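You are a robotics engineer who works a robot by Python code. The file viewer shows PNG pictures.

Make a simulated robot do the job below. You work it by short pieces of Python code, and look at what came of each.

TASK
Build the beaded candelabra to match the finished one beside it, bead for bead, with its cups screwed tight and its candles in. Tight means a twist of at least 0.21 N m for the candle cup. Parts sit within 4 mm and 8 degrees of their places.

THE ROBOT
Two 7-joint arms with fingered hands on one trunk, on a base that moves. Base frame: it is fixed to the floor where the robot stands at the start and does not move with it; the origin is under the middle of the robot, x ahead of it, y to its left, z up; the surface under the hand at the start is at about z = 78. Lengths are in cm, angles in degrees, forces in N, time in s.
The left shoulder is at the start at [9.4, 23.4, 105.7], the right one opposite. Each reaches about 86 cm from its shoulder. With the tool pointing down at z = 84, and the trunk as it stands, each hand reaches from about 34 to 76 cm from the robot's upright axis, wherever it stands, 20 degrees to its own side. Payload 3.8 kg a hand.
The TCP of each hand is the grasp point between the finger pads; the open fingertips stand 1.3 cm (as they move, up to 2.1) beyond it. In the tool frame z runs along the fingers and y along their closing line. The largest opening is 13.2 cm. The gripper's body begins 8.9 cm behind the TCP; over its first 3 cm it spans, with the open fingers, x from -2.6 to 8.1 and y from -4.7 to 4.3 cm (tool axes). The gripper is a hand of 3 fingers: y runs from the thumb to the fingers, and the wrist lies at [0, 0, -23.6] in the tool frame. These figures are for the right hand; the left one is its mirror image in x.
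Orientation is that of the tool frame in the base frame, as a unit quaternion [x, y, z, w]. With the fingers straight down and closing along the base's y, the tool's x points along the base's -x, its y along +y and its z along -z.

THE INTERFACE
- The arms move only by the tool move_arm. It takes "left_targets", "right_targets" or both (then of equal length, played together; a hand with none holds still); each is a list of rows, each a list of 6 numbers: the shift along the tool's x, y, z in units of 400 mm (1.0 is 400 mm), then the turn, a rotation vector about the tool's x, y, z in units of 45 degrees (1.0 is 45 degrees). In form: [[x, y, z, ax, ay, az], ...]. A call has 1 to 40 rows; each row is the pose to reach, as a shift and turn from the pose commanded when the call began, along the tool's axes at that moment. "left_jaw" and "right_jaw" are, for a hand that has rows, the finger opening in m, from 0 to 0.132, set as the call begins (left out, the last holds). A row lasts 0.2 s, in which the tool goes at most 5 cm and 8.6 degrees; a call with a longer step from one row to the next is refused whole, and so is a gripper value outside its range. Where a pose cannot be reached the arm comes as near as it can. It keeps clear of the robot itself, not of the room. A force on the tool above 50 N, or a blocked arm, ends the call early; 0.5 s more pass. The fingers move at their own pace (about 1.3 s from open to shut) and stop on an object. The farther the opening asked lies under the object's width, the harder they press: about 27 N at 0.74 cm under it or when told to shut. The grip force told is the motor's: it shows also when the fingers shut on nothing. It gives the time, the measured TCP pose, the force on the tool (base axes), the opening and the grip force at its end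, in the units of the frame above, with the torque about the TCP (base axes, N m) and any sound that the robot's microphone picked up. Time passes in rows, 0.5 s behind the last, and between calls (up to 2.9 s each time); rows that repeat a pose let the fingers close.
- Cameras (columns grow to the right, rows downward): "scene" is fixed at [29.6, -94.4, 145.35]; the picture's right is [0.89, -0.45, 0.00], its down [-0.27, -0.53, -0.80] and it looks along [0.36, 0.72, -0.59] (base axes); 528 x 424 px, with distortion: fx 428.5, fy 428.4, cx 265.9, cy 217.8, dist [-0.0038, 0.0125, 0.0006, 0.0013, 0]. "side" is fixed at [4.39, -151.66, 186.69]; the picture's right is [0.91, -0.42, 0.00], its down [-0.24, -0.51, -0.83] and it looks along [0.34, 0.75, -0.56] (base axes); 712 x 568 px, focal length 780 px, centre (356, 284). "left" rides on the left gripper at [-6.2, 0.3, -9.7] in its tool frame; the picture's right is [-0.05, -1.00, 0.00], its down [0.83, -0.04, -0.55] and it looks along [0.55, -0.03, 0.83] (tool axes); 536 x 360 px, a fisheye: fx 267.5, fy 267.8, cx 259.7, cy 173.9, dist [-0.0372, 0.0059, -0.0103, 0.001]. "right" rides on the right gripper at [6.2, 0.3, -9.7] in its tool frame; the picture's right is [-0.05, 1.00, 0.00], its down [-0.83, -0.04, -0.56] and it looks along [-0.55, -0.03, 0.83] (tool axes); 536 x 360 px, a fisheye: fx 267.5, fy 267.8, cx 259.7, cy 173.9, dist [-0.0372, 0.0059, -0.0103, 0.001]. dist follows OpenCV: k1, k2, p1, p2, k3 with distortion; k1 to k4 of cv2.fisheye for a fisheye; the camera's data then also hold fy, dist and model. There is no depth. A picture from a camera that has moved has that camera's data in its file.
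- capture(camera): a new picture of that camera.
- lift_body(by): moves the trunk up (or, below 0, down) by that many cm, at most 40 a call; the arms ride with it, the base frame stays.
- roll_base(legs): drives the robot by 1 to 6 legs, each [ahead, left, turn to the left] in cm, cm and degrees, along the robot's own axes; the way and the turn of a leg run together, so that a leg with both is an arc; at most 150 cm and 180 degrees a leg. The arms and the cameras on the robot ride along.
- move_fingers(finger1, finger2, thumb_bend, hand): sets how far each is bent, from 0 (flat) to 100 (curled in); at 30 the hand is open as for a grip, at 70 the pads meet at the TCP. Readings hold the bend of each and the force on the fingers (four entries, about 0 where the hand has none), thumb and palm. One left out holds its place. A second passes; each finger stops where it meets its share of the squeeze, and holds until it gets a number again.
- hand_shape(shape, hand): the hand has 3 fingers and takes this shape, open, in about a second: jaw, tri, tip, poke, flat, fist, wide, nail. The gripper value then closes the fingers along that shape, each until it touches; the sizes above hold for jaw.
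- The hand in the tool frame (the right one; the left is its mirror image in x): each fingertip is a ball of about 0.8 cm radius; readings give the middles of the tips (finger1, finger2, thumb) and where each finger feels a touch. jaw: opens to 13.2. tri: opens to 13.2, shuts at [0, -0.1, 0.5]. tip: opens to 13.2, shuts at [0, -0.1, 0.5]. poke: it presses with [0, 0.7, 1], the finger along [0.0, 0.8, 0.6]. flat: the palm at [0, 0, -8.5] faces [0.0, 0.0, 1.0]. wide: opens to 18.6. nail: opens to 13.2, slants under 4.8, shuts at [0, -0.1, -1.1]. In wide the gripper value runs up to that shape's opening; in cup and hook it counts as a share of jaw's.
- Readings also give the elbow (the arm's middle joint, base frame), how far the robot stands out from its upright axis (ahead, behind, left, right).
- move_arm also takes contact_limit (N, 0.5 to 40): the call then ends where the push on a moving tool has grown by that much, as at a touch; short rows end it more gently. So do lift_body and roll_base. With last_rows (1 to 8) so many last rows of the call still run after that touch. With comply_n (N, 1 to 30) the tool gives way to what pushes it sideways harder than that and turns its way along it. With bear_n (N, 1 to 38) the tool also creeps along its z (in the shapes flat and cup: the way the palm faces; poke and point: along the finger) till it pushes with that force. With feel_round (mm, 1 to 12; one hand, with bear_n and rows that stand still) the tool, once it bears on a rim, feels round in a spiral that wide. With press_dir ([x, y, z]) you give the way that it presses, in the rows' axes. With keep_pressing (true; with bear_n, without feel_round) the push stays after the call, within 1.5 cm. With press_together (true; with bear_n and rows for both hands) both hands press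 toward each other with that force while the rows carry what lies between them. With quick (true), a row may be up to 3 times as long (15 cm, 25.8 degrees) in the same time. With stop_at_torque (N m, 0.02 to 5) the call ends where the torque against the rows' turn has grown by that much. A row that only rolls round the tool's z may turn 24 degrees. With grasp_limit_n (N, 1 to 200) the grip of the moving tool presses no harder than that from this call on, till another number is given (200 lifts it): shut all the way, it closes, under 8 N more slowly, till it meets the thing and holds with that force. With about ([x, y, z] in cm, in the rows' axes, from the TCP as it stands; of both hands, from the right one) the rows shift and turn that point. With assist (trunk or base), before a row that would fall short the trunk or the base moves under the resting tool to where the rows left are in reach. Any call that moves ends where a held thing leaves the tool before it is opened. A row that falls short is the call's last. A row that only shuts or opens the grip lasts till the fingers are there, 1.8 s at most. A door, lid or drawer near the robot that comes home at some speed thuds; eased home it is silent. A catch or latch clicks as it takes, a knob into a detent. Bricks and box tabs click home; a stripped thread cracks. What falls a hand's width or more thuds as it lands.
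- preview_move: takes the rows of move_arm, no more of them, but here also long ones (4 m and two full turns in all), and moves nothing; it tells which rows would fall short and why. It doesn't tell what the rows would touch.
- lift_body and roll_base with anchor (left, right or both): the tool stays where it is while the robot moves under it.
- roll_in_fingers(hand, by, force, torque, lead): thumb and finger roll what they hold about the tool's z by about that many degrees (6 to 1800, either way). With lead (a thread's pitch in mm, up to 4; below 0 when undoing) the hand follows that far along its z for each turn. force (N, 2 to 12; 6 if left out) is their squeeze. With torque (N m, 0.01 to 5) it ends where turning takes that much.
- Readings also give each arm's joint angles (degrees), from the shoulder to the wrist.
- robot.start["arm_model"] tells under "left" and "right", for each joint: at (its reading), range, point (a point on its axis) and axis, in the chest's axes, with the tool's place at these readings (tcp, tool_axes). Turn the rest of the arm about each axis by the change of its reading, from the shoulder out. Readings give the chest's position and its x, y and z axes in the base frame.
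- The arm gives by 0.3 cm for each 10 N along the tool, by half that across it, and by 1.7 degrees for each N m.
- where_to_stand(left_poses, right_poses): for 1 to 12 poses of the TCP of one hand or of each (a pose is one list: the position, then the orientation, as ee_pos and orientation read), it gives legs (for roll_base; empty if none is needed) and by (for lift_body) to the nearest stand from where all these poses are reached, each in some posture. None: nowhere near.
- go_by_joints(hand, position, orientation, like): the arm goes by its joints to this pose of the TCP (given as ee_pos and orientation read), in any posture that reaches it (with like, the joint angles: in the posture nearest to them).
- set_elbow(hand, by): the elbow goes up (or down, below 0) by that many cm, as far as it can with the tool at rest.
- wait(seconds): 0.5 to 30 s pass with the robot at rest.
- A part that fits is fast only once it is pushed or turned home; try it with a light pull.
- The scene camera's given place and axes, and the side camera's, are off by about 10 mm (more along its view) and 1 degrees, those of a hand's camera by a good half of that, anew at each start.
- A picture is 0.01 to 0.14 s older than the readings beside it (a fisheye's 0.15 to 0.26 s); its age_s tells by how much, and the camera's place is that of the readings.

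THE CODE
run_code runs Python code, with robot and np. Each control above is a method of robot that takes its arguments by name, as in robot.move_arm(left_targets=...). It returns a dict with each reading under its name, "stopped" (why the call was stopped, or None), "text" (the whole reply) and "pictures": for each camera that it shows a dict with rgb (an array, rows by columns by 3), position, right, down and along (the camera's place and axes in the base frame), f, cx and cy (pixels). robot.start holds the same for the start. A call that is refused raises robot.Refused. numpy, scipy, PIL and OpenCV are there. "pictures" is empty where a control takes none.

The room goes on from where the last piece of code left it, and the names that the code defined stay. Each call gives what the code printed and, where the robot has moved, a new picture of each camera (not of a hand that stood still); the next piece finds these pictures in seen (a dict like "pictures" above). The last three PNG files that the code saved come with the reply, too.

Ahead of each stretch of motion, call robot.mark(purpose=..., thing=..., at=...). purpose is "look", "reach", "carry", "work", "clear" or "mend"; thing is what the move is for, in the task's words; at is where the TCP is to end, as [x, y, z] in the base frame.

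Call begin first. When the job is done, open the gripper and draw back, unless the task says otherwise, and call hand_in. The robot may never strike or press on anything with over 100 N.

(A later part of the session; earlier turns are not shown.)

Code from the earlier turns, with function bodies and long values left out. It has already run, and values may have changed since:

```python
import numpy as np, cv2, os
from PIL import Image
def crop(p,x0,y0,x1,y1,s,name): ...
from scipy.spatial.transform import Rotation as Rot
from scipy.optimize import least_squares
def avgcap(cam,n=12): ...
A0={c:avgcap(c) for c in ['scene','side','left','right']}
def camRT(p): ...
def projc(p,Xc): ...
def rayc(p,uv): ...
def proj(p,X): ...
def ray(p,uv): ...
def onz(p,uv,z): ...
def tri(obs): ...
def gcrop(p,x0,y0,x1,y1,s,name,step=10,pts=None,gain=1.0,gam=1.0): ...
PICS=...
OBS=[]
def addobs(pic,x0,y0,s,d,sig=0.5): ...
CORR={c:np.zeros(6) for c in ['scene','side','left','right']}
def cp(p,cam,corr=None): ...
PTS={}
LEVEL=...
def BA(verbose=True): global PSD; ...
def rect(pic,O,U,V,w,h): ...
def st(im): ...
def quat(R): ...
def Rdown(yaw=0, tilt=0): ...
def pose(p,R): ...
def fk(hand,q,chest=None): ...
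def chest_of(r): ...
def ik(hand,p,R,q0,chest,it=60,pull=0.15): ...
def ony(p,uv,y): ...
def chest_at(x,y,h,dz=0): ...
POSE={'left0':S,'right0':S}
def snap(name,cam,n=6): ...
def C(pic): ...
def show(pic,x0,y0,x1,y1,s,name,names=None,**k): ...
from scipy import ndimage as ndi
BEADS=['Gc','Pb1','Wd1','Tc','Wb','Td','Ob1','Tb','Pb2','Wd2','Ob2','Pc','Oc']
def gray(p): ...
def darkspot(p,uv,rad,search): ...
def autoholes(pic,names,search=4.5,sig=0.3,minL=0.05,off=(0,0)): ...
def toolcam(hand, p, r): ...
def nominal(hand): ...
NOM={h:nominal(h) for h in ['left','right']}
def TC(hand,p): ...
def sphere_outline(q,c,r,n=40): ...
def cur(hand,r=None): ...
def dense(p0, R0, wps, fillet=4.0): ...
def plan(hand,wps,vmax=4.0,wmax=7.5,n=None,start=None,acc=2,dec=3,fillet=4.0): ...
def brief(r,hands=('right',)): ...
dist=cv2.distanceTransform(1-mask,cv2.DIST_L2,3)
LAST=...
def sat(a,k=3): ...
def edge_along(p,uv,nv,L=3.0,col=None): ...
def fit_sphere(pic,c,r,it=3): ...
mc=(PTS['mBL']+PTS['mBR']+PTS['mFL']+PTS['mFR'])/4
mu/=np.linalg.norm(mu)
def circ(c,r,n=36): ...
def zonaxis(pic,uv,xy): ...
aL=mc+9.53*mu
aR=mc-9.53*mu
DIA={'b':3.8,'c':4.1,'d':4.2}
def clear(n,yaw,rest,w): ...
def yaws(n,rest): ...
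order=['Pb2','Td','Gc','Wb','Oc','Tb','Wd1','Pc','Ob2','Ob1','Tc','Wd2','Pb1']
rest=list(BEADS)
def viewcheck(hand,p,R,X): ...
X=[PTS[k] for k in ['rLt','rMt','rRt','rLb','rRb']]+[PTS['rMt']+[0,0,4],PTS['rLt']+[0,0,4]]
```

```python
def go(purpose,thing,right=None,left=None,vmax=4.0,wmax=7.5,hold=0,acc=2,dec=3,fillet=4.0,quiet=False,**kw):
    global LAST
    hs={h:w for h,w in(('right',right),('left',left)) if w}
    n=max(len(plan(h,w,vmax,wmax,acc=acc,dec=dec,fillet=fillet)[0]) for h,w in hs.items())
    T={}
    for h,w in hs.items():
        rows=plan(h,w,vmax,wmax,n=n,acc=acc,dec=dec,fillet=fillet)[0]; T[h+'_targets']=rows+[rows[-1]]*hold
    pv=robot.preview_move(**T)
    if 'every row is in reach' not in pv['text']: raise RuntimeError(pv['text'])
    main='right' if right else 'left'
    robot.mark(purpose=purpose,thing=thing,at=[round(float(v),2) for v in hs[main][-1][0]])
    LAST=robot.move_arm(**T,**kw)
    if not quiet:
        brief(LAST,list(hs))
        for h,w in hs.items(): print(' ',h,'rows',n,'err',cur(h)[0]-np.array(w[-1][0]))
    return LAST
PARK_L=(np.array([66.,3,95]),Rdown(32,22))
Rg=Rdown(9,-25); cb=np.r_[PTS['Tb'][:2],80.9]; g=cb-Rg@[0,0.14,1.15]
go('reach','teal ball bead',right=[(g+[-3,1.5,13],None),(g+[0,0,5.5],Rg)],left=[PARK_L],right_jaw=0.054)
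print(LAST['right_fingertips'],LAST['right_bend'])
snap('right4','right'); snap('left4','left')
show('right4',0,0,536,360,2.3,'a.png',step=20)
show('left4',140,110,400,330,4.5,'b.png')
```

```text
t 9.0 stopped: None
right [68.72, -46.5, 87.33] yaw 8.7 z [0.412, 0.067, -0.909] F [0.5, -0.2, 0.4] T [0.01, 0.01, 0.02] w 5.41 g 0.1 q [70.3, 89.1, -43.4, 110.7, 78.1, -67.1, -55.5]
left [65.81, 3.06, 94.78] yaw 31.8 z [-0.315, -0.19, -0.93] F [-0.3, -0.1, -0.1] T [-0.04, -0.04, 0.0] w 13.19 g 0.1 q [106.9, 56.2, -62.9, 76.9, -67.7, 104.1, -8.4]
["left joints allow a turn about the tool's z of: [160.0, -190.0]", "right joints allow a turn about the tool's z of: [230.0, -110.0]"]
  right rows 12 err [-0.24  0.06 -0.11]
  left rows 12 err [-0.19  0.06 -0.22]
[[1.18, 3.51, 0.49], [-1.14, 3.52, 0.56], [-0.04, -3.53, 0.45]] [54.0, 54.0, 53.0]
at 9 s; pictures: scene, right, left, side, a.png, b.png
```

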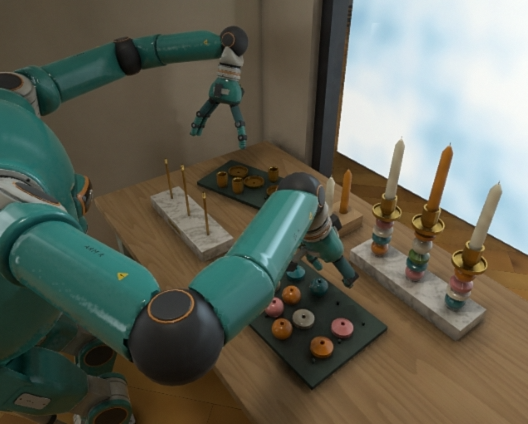

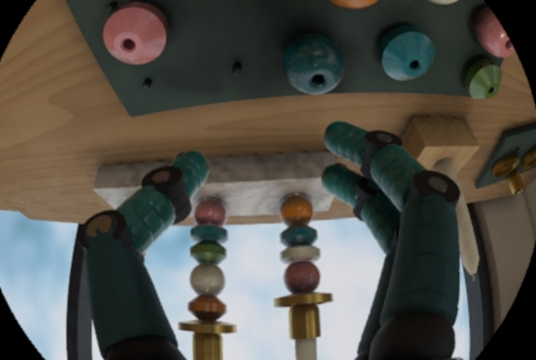

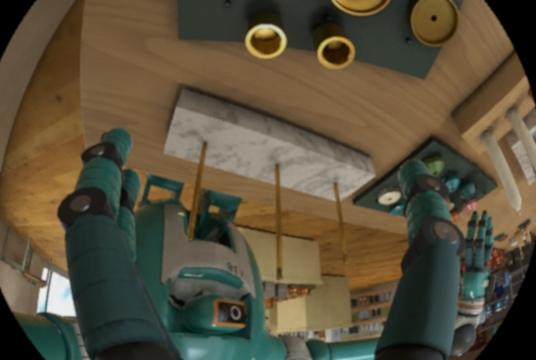

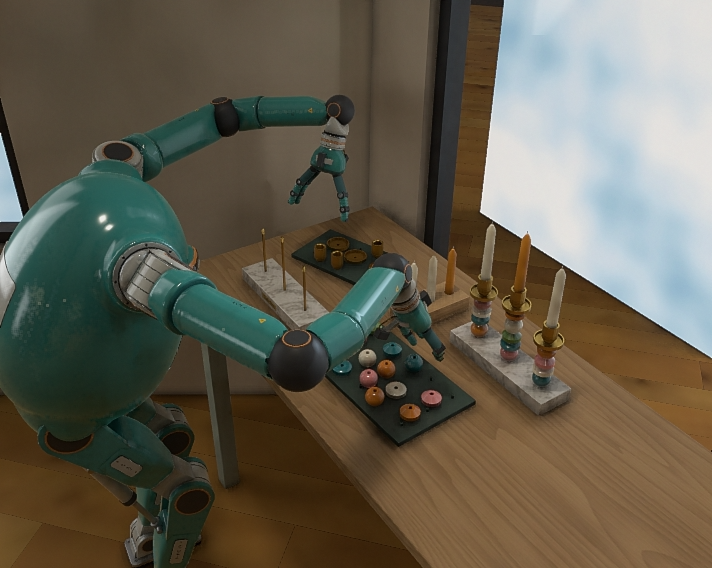

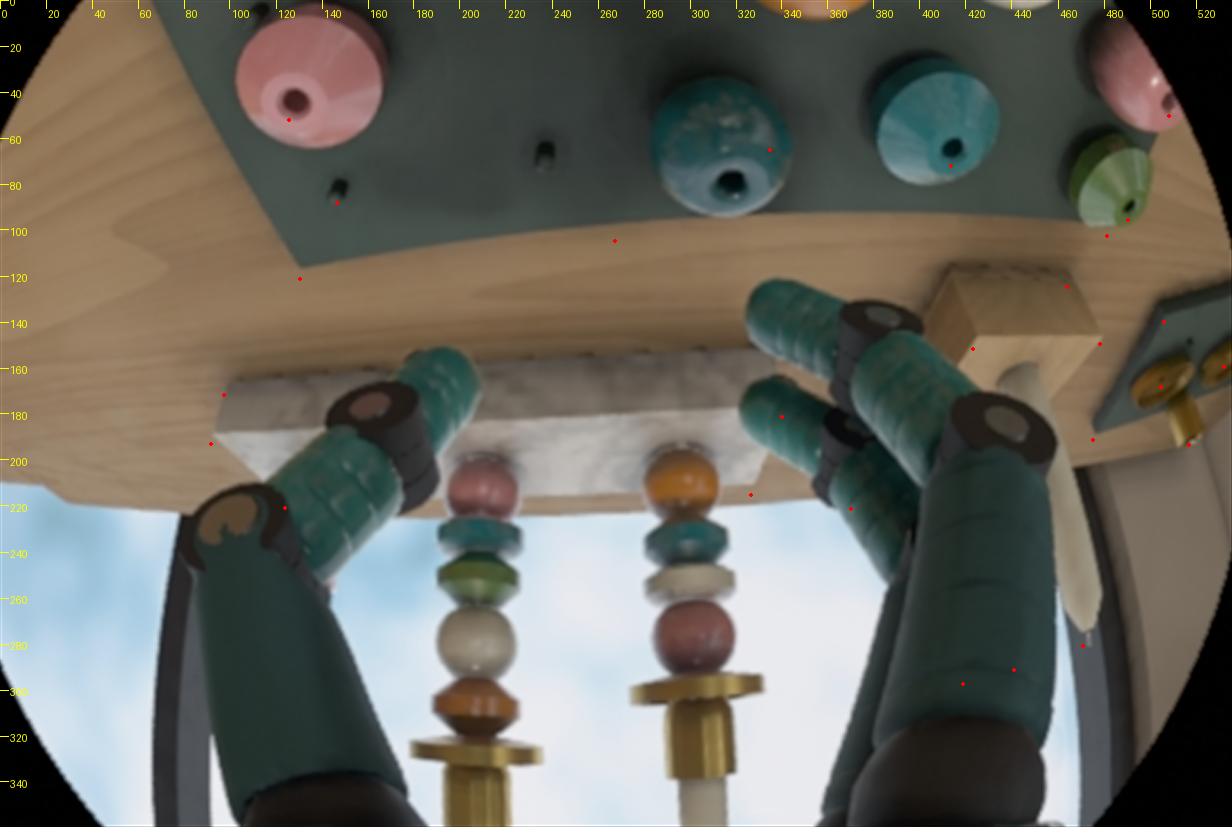

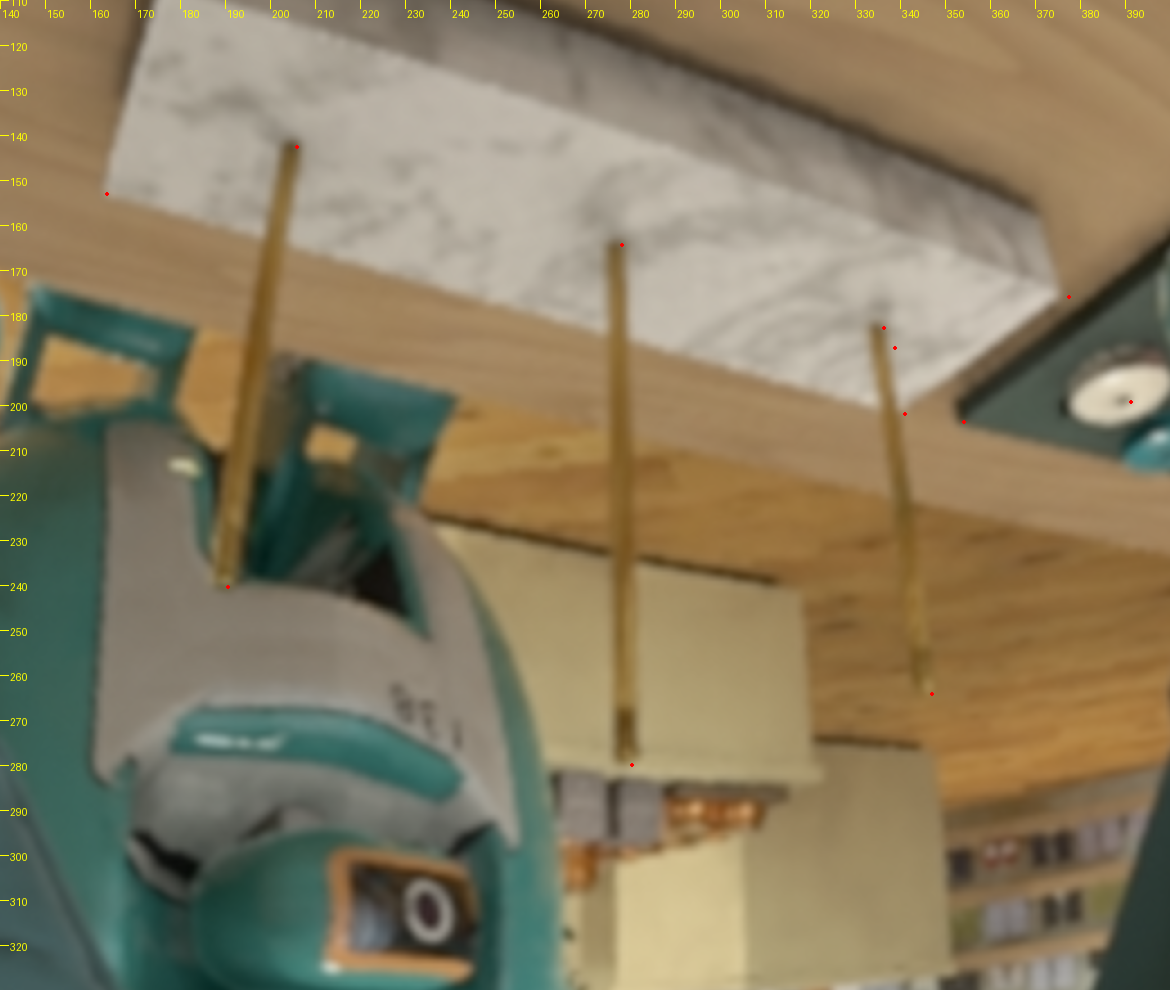

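```python
snap('scene4','scene'); snap('side4','side')
a=gcrop(A0['scene'],140,130,500,400,3.2,None,gam=0.8); b=gcrop(PICS['scene4'][1],140,130,500,400,3.2,None,gam=0.8)
d=np.abs(PICS['scene4'][1]['f32']-A0['scene']['f32']).mean(2)
b.save('a.png'); gcrop({'rgb':np.dstack([np.clip(d*5,0,255)]*3)},140,130,500,400,3.2,'b.png')
q=TC('right',PICS['right4'][1])
def onx(q,uv,x):
    c,d=ray(q,uv); return c+d*((x-c[0])/d[:,0])[:,None]
print('finger1 joints',onx(q,np.array([(885,317),(1006,425)])/2.3,2.0))
print('thumb joints',onx(q,np.array([(370,403),(228,520)])/2.3,0.85))
q=TC('right',PICS['right4'][1]); o=np.vstack([sphere_outline(q,np.array(t),0.8) for t in LAST['right_fingertips']])
gcrop(q,150,20,400,230,5,'c.png',pts=o,gam=0.7)
```

```text
finger1 joints [[ 2.    4.79 -1.26]
 [ 2.    5.41 -4.55]]
thumb joints [[ 0.85 -4.47 -1.41]
 [ 0.85 -6.07 -4.53]]
at 9 s; pictures: a.png, b.png, c.png
```

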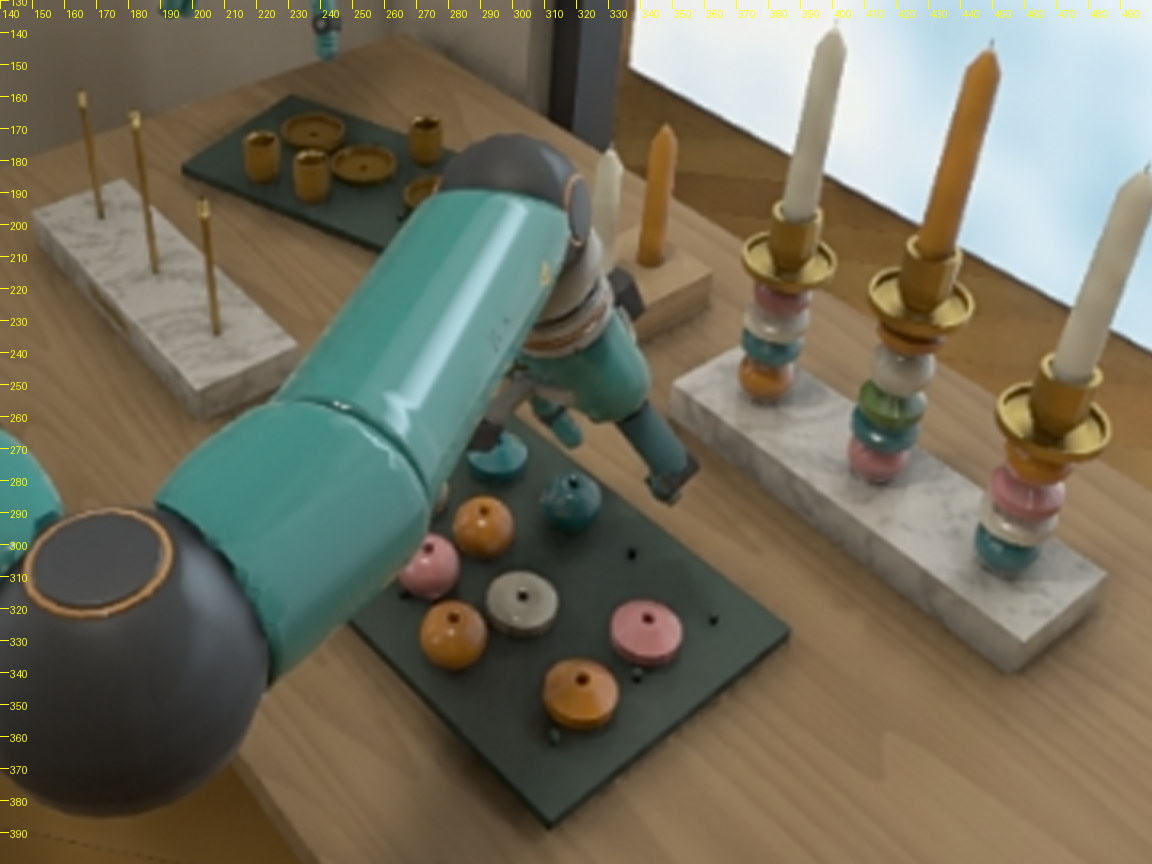

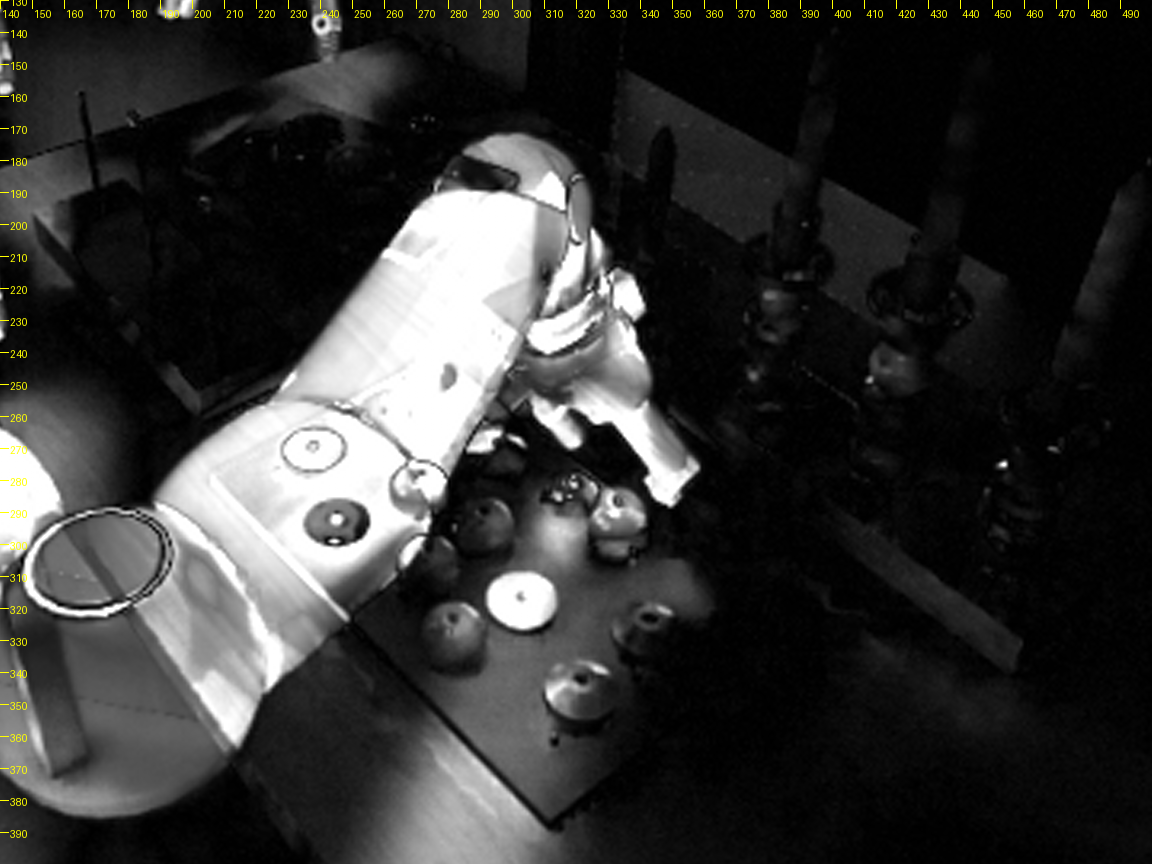

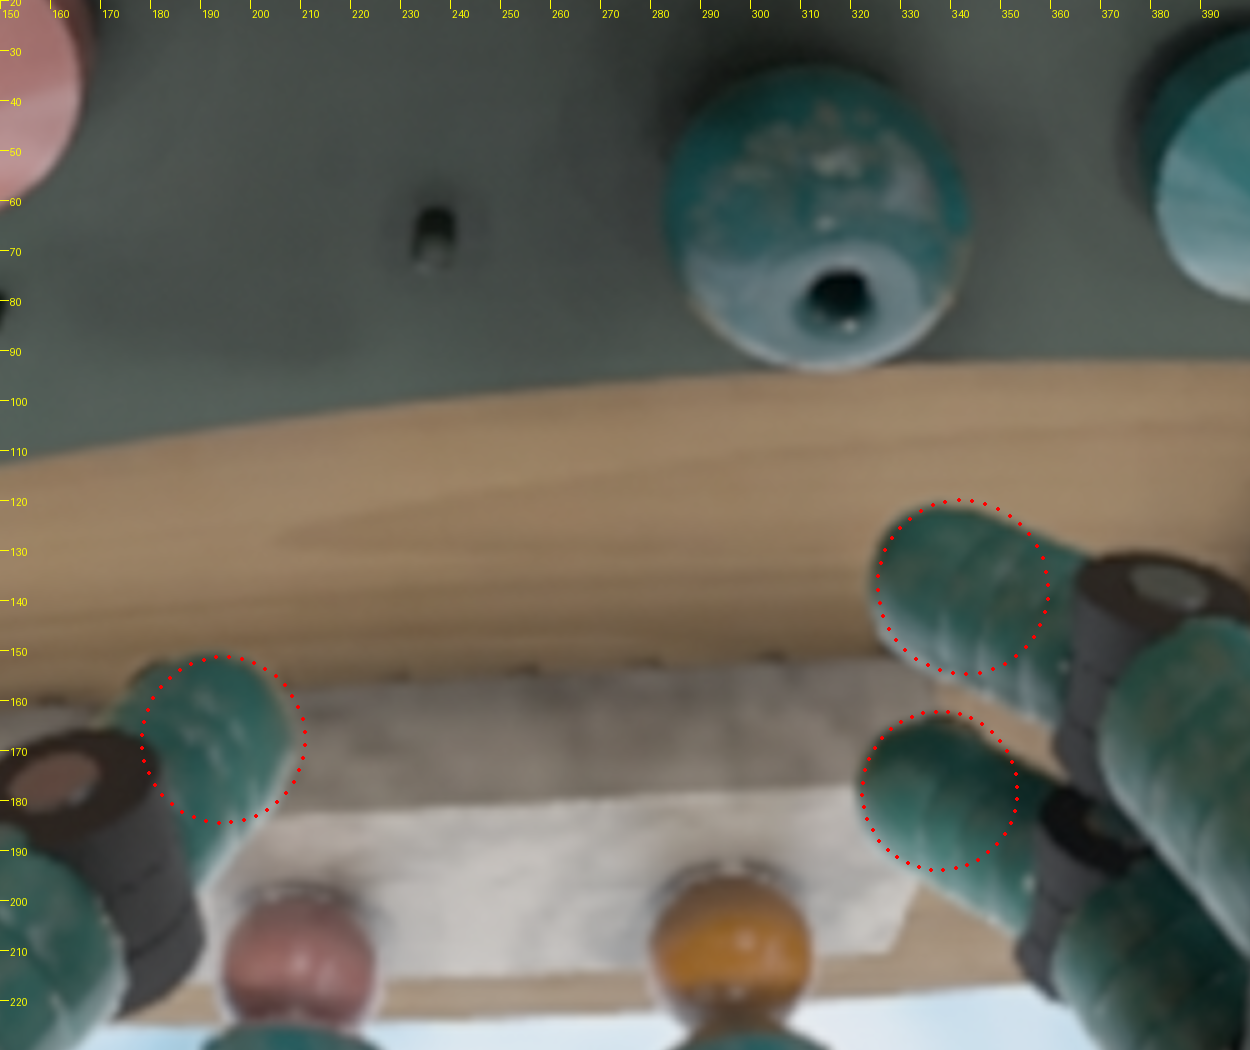

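```python
addobs('right4',0,0,2.3,dict(Pc=(296,101),Tc=(953,148),Gc=(1130,206),Pb1=(1168,103),tC=(301,268),mFR=(213,432),kB=(977,335),kA=(1099,336),t2d=(1096,432),pan3=(1163,380),c1t=(1085,632)),0.7)
addobs('right4',150,20,5,dict(Tb2=(838,296),mBL=(893,952)),0.7)
addobs('scene4',140,130,3.2,dict(Tb2=(574,481)))
LEVEL[4].append('Tb2')
addobs('left4',140,110,4.5,dict(rLb=(292,146),rMb=(616,244),rRb=(877,326),rLt=(226,584),rMt=(626,759),wFL=(104,195),wFR=(901,412),wBR=(1060,295),tA=(962,421),Wd1=(1122,399)),0.6)
autoholes('right4',['Pc','Tc','Gc','Tb2'][:3],off=(2,-7),search=4,sig=0.6)
BA()
for n in BEADS+['Tb2','rLt','rMt','rRt','rMb','tA','c1t','c2t','c3t']: print(n,PTS[n],PSD[n])
gcrop(PICS['right4'][1],170,185,340,360,7,'a.png',gam=0.7)
show('left4',230,0,480,90,5,'b.png')
```

```text
right4 [('Pc', [0.3, -1.5], 0.75), ('Tc', [-1.3, -0.9], 0.88), ('Gc', [-1.6, 1.0], 0.68)]
scene [ 0.36 -0.17 -0.52] [ 0.14 -0.07  0.3 ] sd [0.13 0.13 0.11] [0.24 0.27 0.3 ]
side [ 0.23 -0.27  0.5 ] [-0.52  0.03 -1.09] sd [0.12 0.13 0.1 ] [0.39 0.37 0.51]
left [ 0.09 -0.18 -0.5 ] [-0.35 -0.04 -0.06] sd [0.12 0.11 0.1 ] [0.17 0.16 0.13]
right [-0.11  0.34 -0.39] [-0.43  0.08 -0.65] sd [0.12 0.11 0.11] [0.21 0.15 0.15]
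left0 rms 0.35 []
left1 rms 0.09 []
left2 rms 0.27 []
left3 rms 0.48 [('kA', [0.4, -1.3])]
left4 rms 0.41 []
right0 rms 0.39 []
right1 rms 0.14 []
right2 rms 0.29 []
right4 rms 16.19 [('t2d', [28.6, -50.8])]
scene0 rms 0.32 []
scene4 rms 0.70 []
side0 rms 0.27 []
Gc [ 65.32 -28.97  81.94] [0.14 0.2  0.17]
Pb1 [ 60.69 -31.28  82.58] [0.14 0.2  0.17]
Wd1 [ 55.15 -31.37  80.74] [0.14 0.2  0.17]
Tc [ 65.65 -37.77  81.95] [0.14 0.21 0.17]
Wb [ 59.39 -38.51  82.59] [0.14 0.21 0.17]
Td [ 53.73 -38.11  80.74] [0.14 0.21 0.17]
Ob1 [ 61.5  -43.27  82.58] [0.14 0.22 0.17]
Tb [ 69.3  -46.44  82.59] [0.15 0.22 0.17]
Pb2 [ 56.91 -44.38  82.59] [0.15 0.22 0.17]
Wd2 [ 60.85 -48.93  80.76] [0.15 0.23 0.17]
Ob2 [ 55.71 -49.7   82.58] [0.15 0.23 0.17]
Pc [ 65.87 -54.51  81.96] [0.15 0.23 0.17]
Oc [ 60.18 -56.3   81.96] [0.15 0.24 0.17]
Tb2 [ 67.67 -43.88  82.59] [0.16 0.22 0.17]
rLt [50.55  1.02 93.32] [0.14 0.18 0.16]
rMt [52.01 -8.39 95.91] [0.14 0.18 0.15]
rRt [ 53.47 -17.87  93.37] [0.14 0.19 0.16]
rMb [52.   -8.37 81.37] [0.14 0.18 0.17]
tA [ 48.41 -29.17  79.18] [0.15 0.2  0.18]
c1t [ 75.8  -27.3   94.06] [0.15 0.24 0.15]
c2t [ 81.17 -26.58  94.07] [0.15 0.24 0.15]
c3t [ 86.69 -25.57  94.04] [0.15 0.23 0.15]
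at 9 s; pictures: a.png, b.png
```

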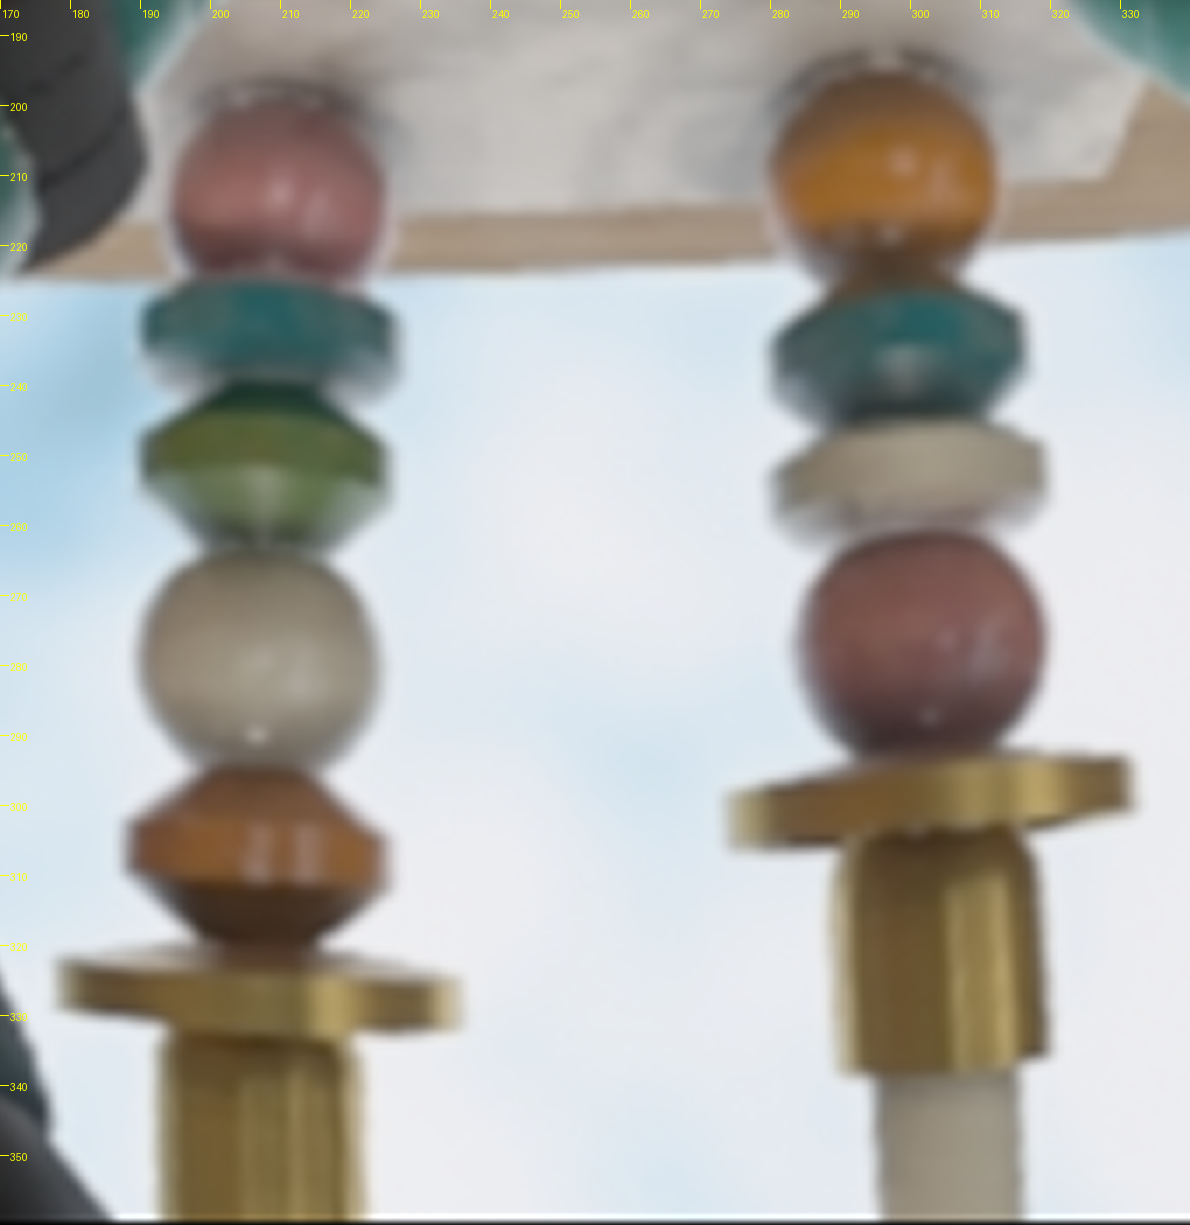

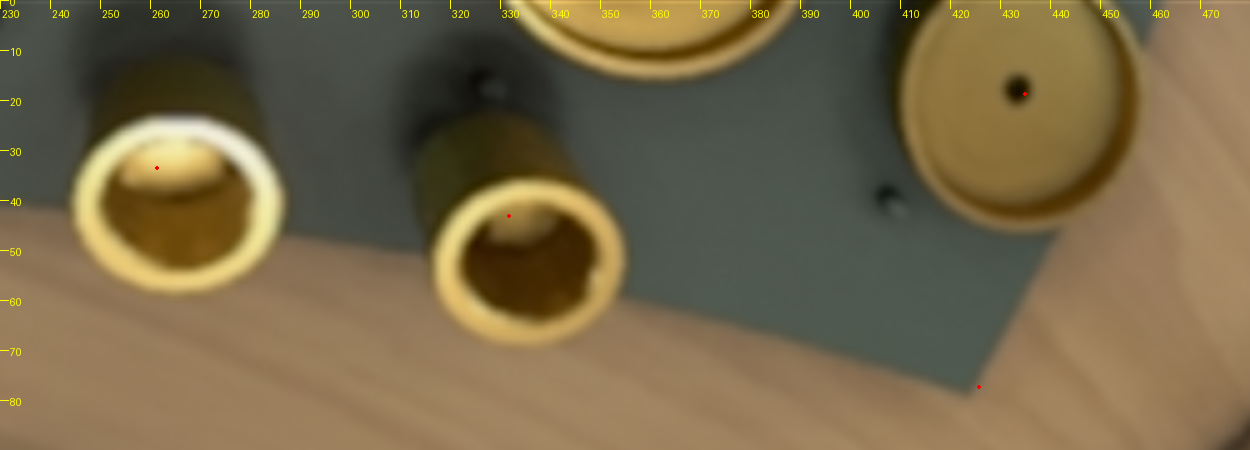

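```python
OBS[:]=[o for o in OBS if not(o[0]=='right4' and o[1]=='t2d')]
addobs('right4',0,0,2.3,dict(t2c=(1096,432)),0.7)
addobs('left4',230,0,5,dict(cup1=(179,204),cup2=(529,262),pan3=(1017,89),t2d=(970,396)),0.6)
BA(False)
from scipy.spatial import ConvexHull
zz=np.linspace(-1.65,1.65,23)
PROF={'b':np.c_[np.sqrt(1.9**2-zz**2),zz],
      'c':np.array([(0.85,-1.3),(2.03,-0.37),(2.03,0.37),(0.85,1.3)]),
      'd':np.array([(1.0,-0.7),(1.9,-0.52),(2.1,-0.35),(2.1,0.35),(1.9,0.52),(1.0,0.7)])}
HH={'b':1.65,'c':1.3,'d':0.7}
def solid(prof,n=72):
    t=np.linspace(0,2*np.pi,n,endpoint=False)
    return np.vstack([np.c_[r*np.cos(t),r*np.sin(t),np.full(n,z)] for r,z in prof])
def hull_samples(q,X,step=2.0):
    uv=proj(q,X); h=ConvexHull(uv).vertices; A=uv[h]; B=np.roll(A,-1,0); XA=X[h]; XB=np.roll(XA,-1,0)
    L=np.linalg.norm(B-A,axis=1); s=np.r_[0,np.cumsum(L)]; ss=np.arange(0,s[-1],step)
    i=np.clip(np.searchsorted(s,ss,side='right')-1,0,len(L)-1); f=((ss-s[i])/L[i])[:,None]
    Xs=XA[i]*(1-f)+XB[i]*f; u=proj(q,Xs)
    tg=np.roll(u,-1,0)-np.roll(u,1,0); nv=np.c_[tg[:,1],-tg[:,0]]; nv/=np.linalg.norm(nv,axis=1)[:,None]
    return Xs,u,nv
def edge2(p,uv,nv,L):
    img=np.sqrt(p['f32'].astype(np.float32)*160); t=np.arange(-L-1,L+1+1e-6,0.1)
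    tg=np.c_[-nv[:,1],nv[:,0]]; s=0
    for o in(-1,0,1):
        X=(uv[:,None,:]+o*tg[:,None,:]+t[None,:,None]*nv[:,None,:]).astype(np.float32)
        s=s+cv2.remap(p['f32'].astype(np.float32),X[...,0],X[...,1],cv2.INTER_CUBIC)/3
    g=np.linalg.norm(ndi.gaussian_filter1d(s,5,axis=1,order=1,mode='nearest'),axis=2)*10
    gw=g*np.exp(-(t/(1.5*L))**2); gw[:,:10]=0; gw[:,-10:]=0
    k=gw.argmax(1); i=np.arange(len(k))
    # plain local maximum next to the weighted one
    for _ in range(10):
        k=np.clip(k+np.where(g[i,np.minimum(k+1,len(t)-1)]>g[i,k],1,np.where(g[i,np.maximum(k-1,0)]>g[i,k],-1,0)),1,len(t)-2)
    ok=np.abs(t[k])<L
    return t[k],g[i,k]*ok
def fit_solid(views,prof,c,Ra=np.eye(3),sig=(5,5,5,1e-3,1e-3,1e-4),Ls=(5,3,2,1.5),masks=None,draw=None):
    # unknowns: shift (3), tilt (2, rad), scale; views: cameras in one frame
    c=np.array(c,float); X0=solid(prof); x=np.zeros(6); sig=np.array(sig,float)
    def T(x,X): return (1+x[5])*X@(Rot.from_rotvec([x[3],x[4],0]).as_matrix()@Ra).T+c+x[:3]
    def Ti(x,X): return (X-c-x[:3])@(Rot.from_rotvec([x[3],x[4],0]).as_matrix()@Ra)/(1+x[5])
    for L in Ls:
        D=[]
        for j,q in enumerate(views):
            Xs,u,nv=hull_samples(q,T(x,X0)); t,g=edge2(q,u,nv,L); w=np.minimum(g/8,1)
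            H,W=q['rgb'].shape[:2]; w*=(u[:,0]>3)&(u[:,0]<W-3)&(u[:,1]>3)&(u[:,1]<H-3)
            if masks and masks[j] is not None: w*=1-masks[j][np.clip(u[:,1].round().astype(int),0,H-1),np.clip(u[:,0].round().astype(int),0,W-1)]
            D.append((q,Ti(x,Xs),u+t[:,None]*nv,nv,w))
        def f(x): return np.concatenate([((proj(q,T(x,Xl))-e)*nv).sum(1)*w for q,Xl,e,nv,w in D]+[0.5*x/sig])
        x=least_squares(f,x,loss='cauchy',f_scale=0.4,x_scale=np.minimum(sig,0.1)).x
    res=f(x)[:-6]; ww=np.concatenate([d[4] for d in D])>0.3
    if draw:
        ims=[]
        for q,Xl,e,nv,w in D:
            u=proj(q,T(x,Xl)); m=u.mean(0).round(); hw=int(np.abs(u-m).max()*1.5)+3
            ims.append(np.array(gcrop(q,m[0]-hw,m[1]-hw,m[0]+hw,m[1]+hw,300/hw,None,pts=u[w>0.3],gam=0.7).resize((600,600))))
        Image.fromarray(np.hstack(ims)).save(draw)
    return c+x[:3],Rot.from_rotvec([x[3],x[4],0]).as_matrix()@Ra,1+x[5],float(np.median(np.abs(res[ww])))
q=C('right4')
print(fit_solid([q],PROF['b'],PTS['Tb2']-[0,0,1.65],Ls=(6,4,2,1.5),draw='a.png'),PTS['Tb2'])
print(fit_solid([q],PROF['c'],PTS['Pc']-[0,0,1.3],Ls=(6,4,2,1.5),draw='b.png'),PTS['Pc'])
print(fit_solid([q],PROF['c'],PTS['Tc']-[0,0,1.3],Ls=(6,4,2,1.5),draw='c.png'),PTS['Tc'])
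print(CORR['right'])
```

```text
(array([ 67.45, -43.82,  80.66]), array([[ 1., -0., -0.],
       [-0.,  1., -0.],
       [ 0.,  0.,  1.]]), np.float64(0.999999999411504), 0.1955874610938097) [ 67.68 -43.87  82.56]
(array([ 66.51, -55.2 ,  79.18]), array([[ 1.,  0.,  0.],
       [ 0.,  1., -0.],
       [-0.,  0.,  1.]]), np.float64(0.999999988564023), 0.3866688668480874) [ 65.87 -54.51  81.93]
(array([ 65.46, -37.66,  80.32]), array([[ 1.,  0.,  0.],
       [ 0.,  1., -0.],
       [-0.,  0.,  1.]]), np.float64(0.9999999985010756), 0.13855572257183624) [ 65.66 -37.76  81.92]
[-0.    0.01 -0.01 -0.4   0.07 -0.63]
at 9 s; pictures: a.png, b.png, c.png
```

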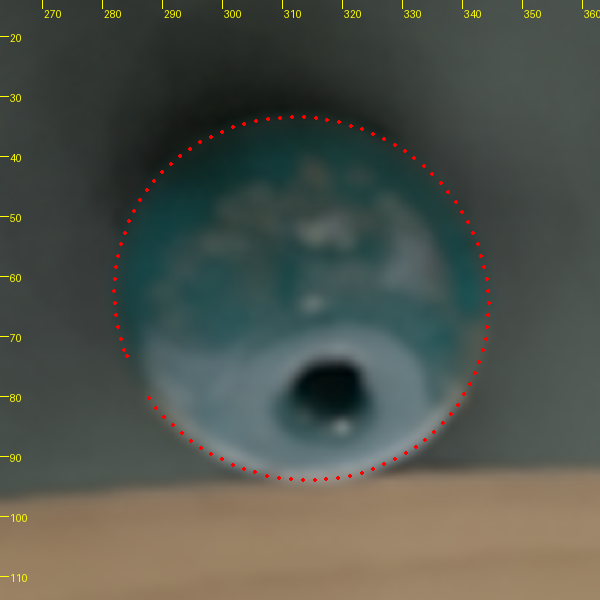

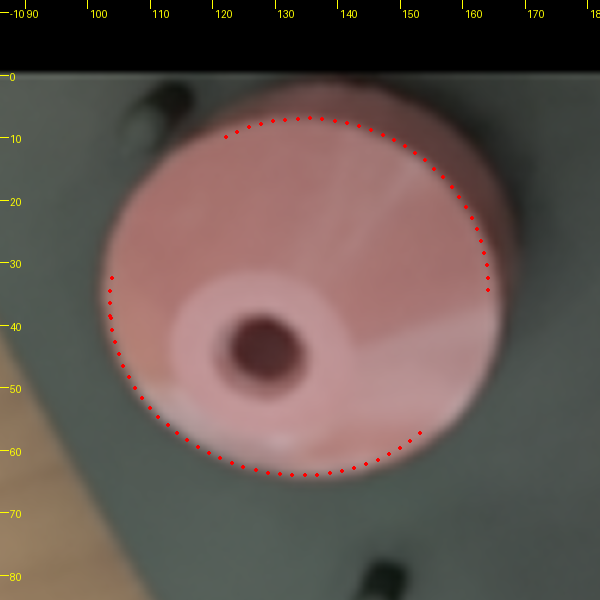

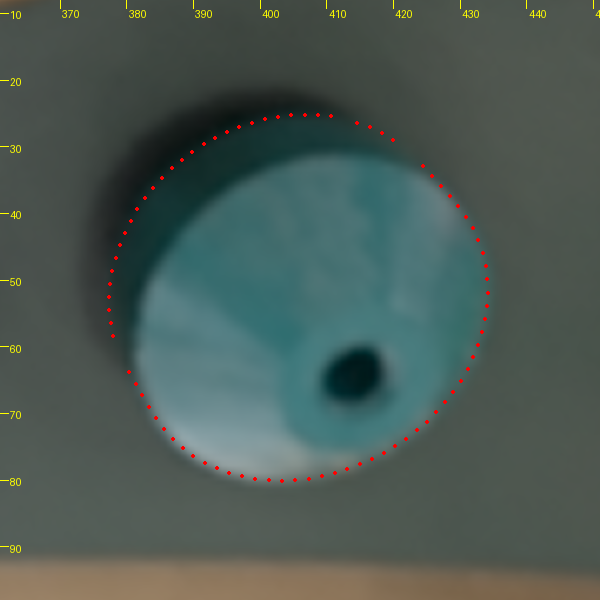

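```python
TRAYZ=79.27
BP={n:np.r_[PTS['Tb2' if n=='Tb' else n][:2],TRAYZ+HH[n[1]]] for n in BEADS}
REST=list(BEADS)
def finger_pts(w):
    Y=w/2+0.8; out=[]
    for x,sg in[(1.2,1),(-1.2,1),(0,-1)]:
        J=np.array([(x,sg*Y,0.5,0.8),(x,sg*(Y+1.25),-1.3,0.9),(x,sg*(Y+2.3),-4.55,1.05)])
        out+=list(np.linspace(J[0],J[1],5))+list(np.linspace(J[1],J[2],5)[1:])
    return np.array(out)
def sdist(prof,c,X):
    pr=np.vstack([np.linspace(prof[i],prof[i+1],6) for i in range(len(prof)-1)]+[np.linspace((0,prof[-1][1]),prof[-1],5)])
    rz=np.c_[np.linalg.norm(X[:,:2]-c[:2],axis=1),X[:,2]-c[2]]
    d=np.linalg.norm(rz[:,None]-pr[None],axis=2).min(1)
    ins=(rz[:,1]<prof[-1][1])&(rz[:,1]>prof[0][1])&(rz[:,0]<np.interp(rz[:,1],prof[:,1],prof[:,0]))
    return np.where(ins,-d,d)
def clear3(n,yaw,tilt,w,rest=None,dz=0):
    R=Rdown(yaw,tilt); g=BP[n]+[0,0,dz]-R@[0,0.1,0.5]; m=9
    for ww,ups in[(w,(0,0.5,1,2)),(DIA[n[1]]-0.4,(0,))]:
        F=finger_pts(ww)
        for up in ups:
            X=g+F[:,:3]@R.T+[0,0,up]
            for o in (rest or REST):
                if o!=n: m=min(m,(sdist(PROF[o[1]],BP[o],X)-F[:,3]).min())
    return round(float(m),1)
YS=list(range(-81,100,10)); print(YS)
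order=['Tb','Wd1','Pc','Ob2','Pb1','Td','Gc','Wb','Oc','Ob1','Tc','Wd2','Pb2']
rest=list(BEADS)
for n in order:
    print(n,[clear3(n,y,-25 if n in('Tb','Pb1','Ob1') else 0,DIA[n[1]]+1.0,rest) for y in YS]); rest.remove(n)
```

```text
[-81, -71, -61, -51, -41, -31, -21, -11, -1, 9, 19, 29, 39, 49, 59, 69, 79, 89, 99]
Tb [-0.5, -0.1, 0.5, 1.2, 1.1, 0.5, 0.0, -0.3, -0.3, -0.2, 0.3, 0.4, 0.0, -0.6, -0.9, -0.8, -0.3, -0.0, 0.0]
Wd1 [-1.5, -1.6, -1.2, -0.5, 0.2, 0.5, 0.1, 0.0, 0.2, 0.5, 1.1, 0.9, 1.0, 0.9, 0.2, -0.6, -1.2, -1.6, -1.4]
Pc [-0.5, -0.6, -0.4, -0.0, 0.5, 1.2, 1.8, 2.0, 1.5, 1.2, 1.0, 0.9, 1.1, 1.0, 0.4, -0.1, -0.5, -0.6, -0.5]
Ob2 [-0.1, -0.4, -0.4, -0.4, -0.8, -1.0, -0.8, -0.6, -0.9, -0.9, -0.6, -0.2, 0.4, 0.9, 0.6, 0.2, -0.2, -0.4, -0.4]
Pb1 [-1.2, -1.0, -0.5, -0.5, -0.5, -0.4, -0.1, 0.3, 0.4, 0.5, 0.9, 1.5, 1.4, 1.3, 1.5, 1.0, 0.4, -0.1, -0.6]
Td [-1.5, -1.3, -0.8, -0.1, 0.6, 1.2, 1.7, 1.7, 0.9, 0.2, -0.2, -0.3, -0.1, 0.5, -0.1, -0.8, -1.4, -1.5, -1.1]
Gc [5.5, 5.5, 4.8, 4.3, 3.6, 2.9, 2.3, 1.8, 1.6, 1.7, 2.0, 2.5, 3.1, 3.8, 4.6, 5.2, 5.8, 5.3, 4.9]
Wb [0.3, 0.0, -0.0, 0.1, 0.2, -0.1, -0.2, -0.0, -0.3, -0.8, -1.1, -1.1, -0.8, -0.2, 0.4, 0.7, 0.3, 0.0, -0.0]
Oc [3.1, 2.7, 2.1, 1.6, 1.2, 0.9, 0.8, 1.0, 1.0, 0.9, 0.9, 1.1, 1.5, 2.0, 2.6, 3.1, 3.5, 4.0, 4.3]
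Ob1 [-1.4, -1.6, -1.4, -0.9, -0.3, 0.3, 0.0, -0.1, -0.1, 0.0, 0.3, 0.7, 0.2, -0.4, -1.0, -1.5, -1.9, -1.8, -1.3]
Tc [4.5, 4.0, 3.7, 3.6, 3.8, 4.2, 4.7, 5.0, 5.4, 5.9, 6.5, 7.3, 7.3, 6.8, 6.2, 5.5, 4.9, 4.3, 3.9]
Wd2 [2.4, 2.9, 3.4, 3.0, 2.5, 1.9, 1.4, 0.8, 0.1, -0.6, -1.1, -1.2, -0.8, -1.1, -1.2, -0.8, -0.2, 0.5, 1.2]
Pb2 [9.0, 9.0, 9.0, 9.0, 9.0, 9.0, 9.0, 9.0, 9.0, 9.0, 9.0, 9.0, 9.0, 9.0, 9.0, 9.0, 9.0, 9.0, 9.0]
at 9 s; pictures: none, as the robot has not moved
```

```python
Rg=Rdown(-46,-25); g=BP['Tb']-Rg@[0,0.1,0.5]
go('reach','teal ball bead',right=[(g+[0,0,4.0],Rg)],right_jaw=0.049)
print(LAST['right_fingertips'])
snap('right5','right')
show('right5',0,0,536,360,2.3,'a.png',step=20)
```

```text
t 11.4 stopped: None
right [67.54, -43.9, 85.32] yaw -45.7 z [0.301, -0.305, -0.903] F [0.9, -1.1, -0.5] T [0.04, 0.02, -0.01] w 4.83 g 0.1 q [78.3, 70.7, -48.0, 112.1, 58.5, -99.8, 9.5]
["right joints allow a turn about the tool's z of: [170.0, -190.0]"]
  right rows 10 err [ 0.08 -0.11 -0.05]
[[1.17, 3.26, 0.56], [-1.25, 3.28, 0.59], [0.03, -3.32, 0.43]]
at 11 s; pictures: scene, right, side, a.png
```

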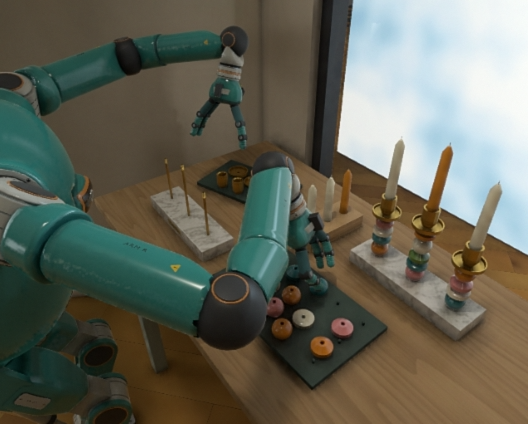

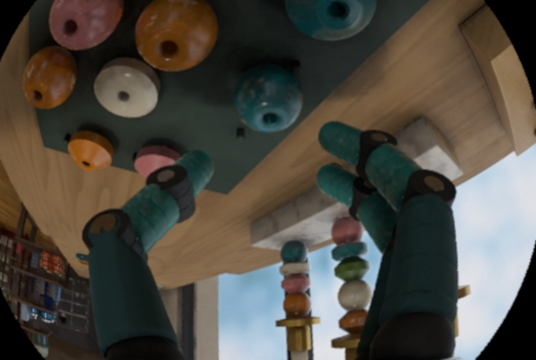

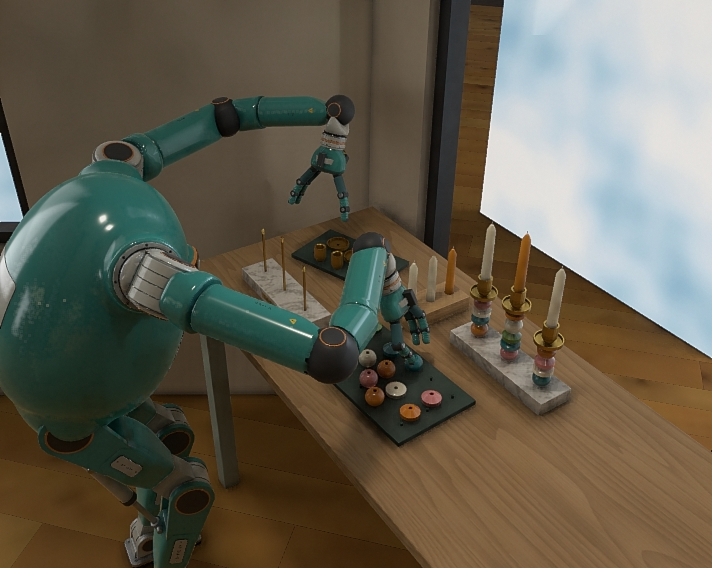

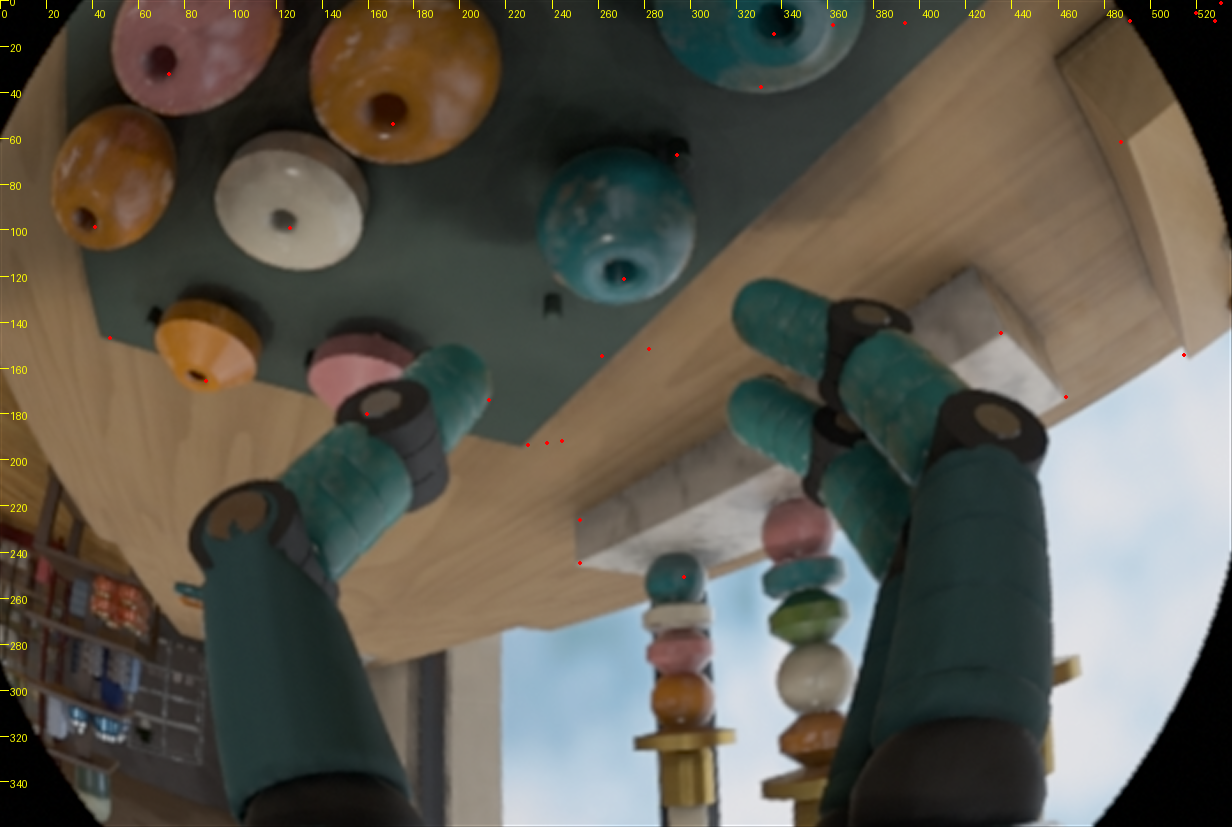

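```python
addobs('right5',0,0,2.3,dict(Pb2=(161,62),Ob1=(388,110),Ob2=(85,218),Wd2=(283,220),Oc=(197,376),Tb2=(621,270),Tc=(776,17),tB=(102,337),tC=(523,446),mFR=(577,565),kB=(1128,137),kC=(1188,357),mBL=(1063,399),mFL=(1003,331)),0.8)
BA()
print('mid',zonaxis('right4',[(209.3,213),(208.5,234),(207.8,252.5),(207,279),(207,307.5),(206.7,327.3)],(PTS['mBL']+PTS['mBR']+PTS['mFL']+PTS['mFR'])/4))
print('+y',zonaxis('right4',[(296,211),(298.3,236),(299.8,254.5),(301.7,277),(302.6,299.5),(304.6,336.5)],(PTS['mBL']+PTS['mBR']+PTS['mFL']+PTS['mFR'])/4+9.5*mu))
def TW(pic):
    # hand camera placed about the TCP (origin), with base axes
    cam,p=PICS[pic]; R,c=camRT(p); Rn,cn=NOM[cam]; Rt=Rn.T@R; Rt=Rt.T
    Rt=Rot.from_matrix(np.array([Rt,cur(cam,POSE[pic])[1]])).mean().as_matrix()
    q=dict(p); q['position']=Rt@cn; q['right'],q['down'],q['along']=Rn@Rt.T
    return cp(q,cam),Rt
q,Rt=TW('right5'); p,_=cur('right')
c,_,_,e=fit_solid([q],PROF['b'],BP['Tb']-p,Ls=(6,4,2,1.5),draw='a.png'); print(c,BP['Tb']-p,e,'tool',Rt.T@c)
uv=proj(q,c)[0].round()
gcrop(q,uv[0]-45,uv[1]-45,uv[0]+45,uv[1]+45,11,'b.png',pts=np.vstack([proj(q,circ(c+[0,0,1.65],0.94)),proj(q,circ(c+[0,0,1.65],0.45))]),gam=0.6)
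for n in ['Tb2','tA','tC','rMb','rLt']: print(n,PTS[n],PSD[n])
```

```text
scene [ 0.36 -0.11 -0.53] [ 0.16 -0.25  0.7 ] sd [0.12 0.12 0.1 ] [0.21 0.24 0.2 ]
side [ 0.22 -0.2   0.49] [-0.37 -0.13 -0.49] sd [0.11 0.12 0.1 ] [0.34 0.36 0.37]
left [ 0.09 -0.21 -0.47] [-0.57 -0.08 -0.11] sd [0.11 0.1  0.1 ] [0.13 0.12 0.12]
right [-0.15  0.33 -0.35] [-0.13  0.16 -0.56] sd [0.1 0.1 0.1] [0.12 0.12 0.12]
left0 rms 0.35 []
left1 rms 0.08 []
left2 rms 0.27 []
left3 rms 0.48 [('kA', [0.5, -1.1])]
left4 rms 0.39 []
right0 rms 0.40 []
right1 rms 0.14 []
right2 rms 0.30 []
right4 rms 0.66 []
right5 rms 0.74 [('mBL', [1.8, -0.6])]
scene0 rms 0.31 []
scene4 rms 0.73 []
side0 rms 0.26 []
mid [ 0.94  3.42  5.52  8.41 11.45 13.56]
+y [ 1.15  4.05  6.08  8.48 10.83 14.69]
[ 0.15  0.34 -4.33] [ 0.14  0.03 -4.4 ] 0.22965922583164006 tool [1.99 0.33 3.86]
Tb2 [ 67.72 -43.54  82.61] [0.1  0.13 0.16]
tA [ 48.49 -28.88  79.26] [0.1  0.12 0.16]
tC [ 74.62 -57.07  79.29] [0.11 0.14 0.16]
rMb [52.06 -8.12 81.43] [0.1  0.12 0.16]
rLt [50.61  1.25 93.35] [0.11 0.13 0.14]
at 11 s; pictures: a.png, b.png
```

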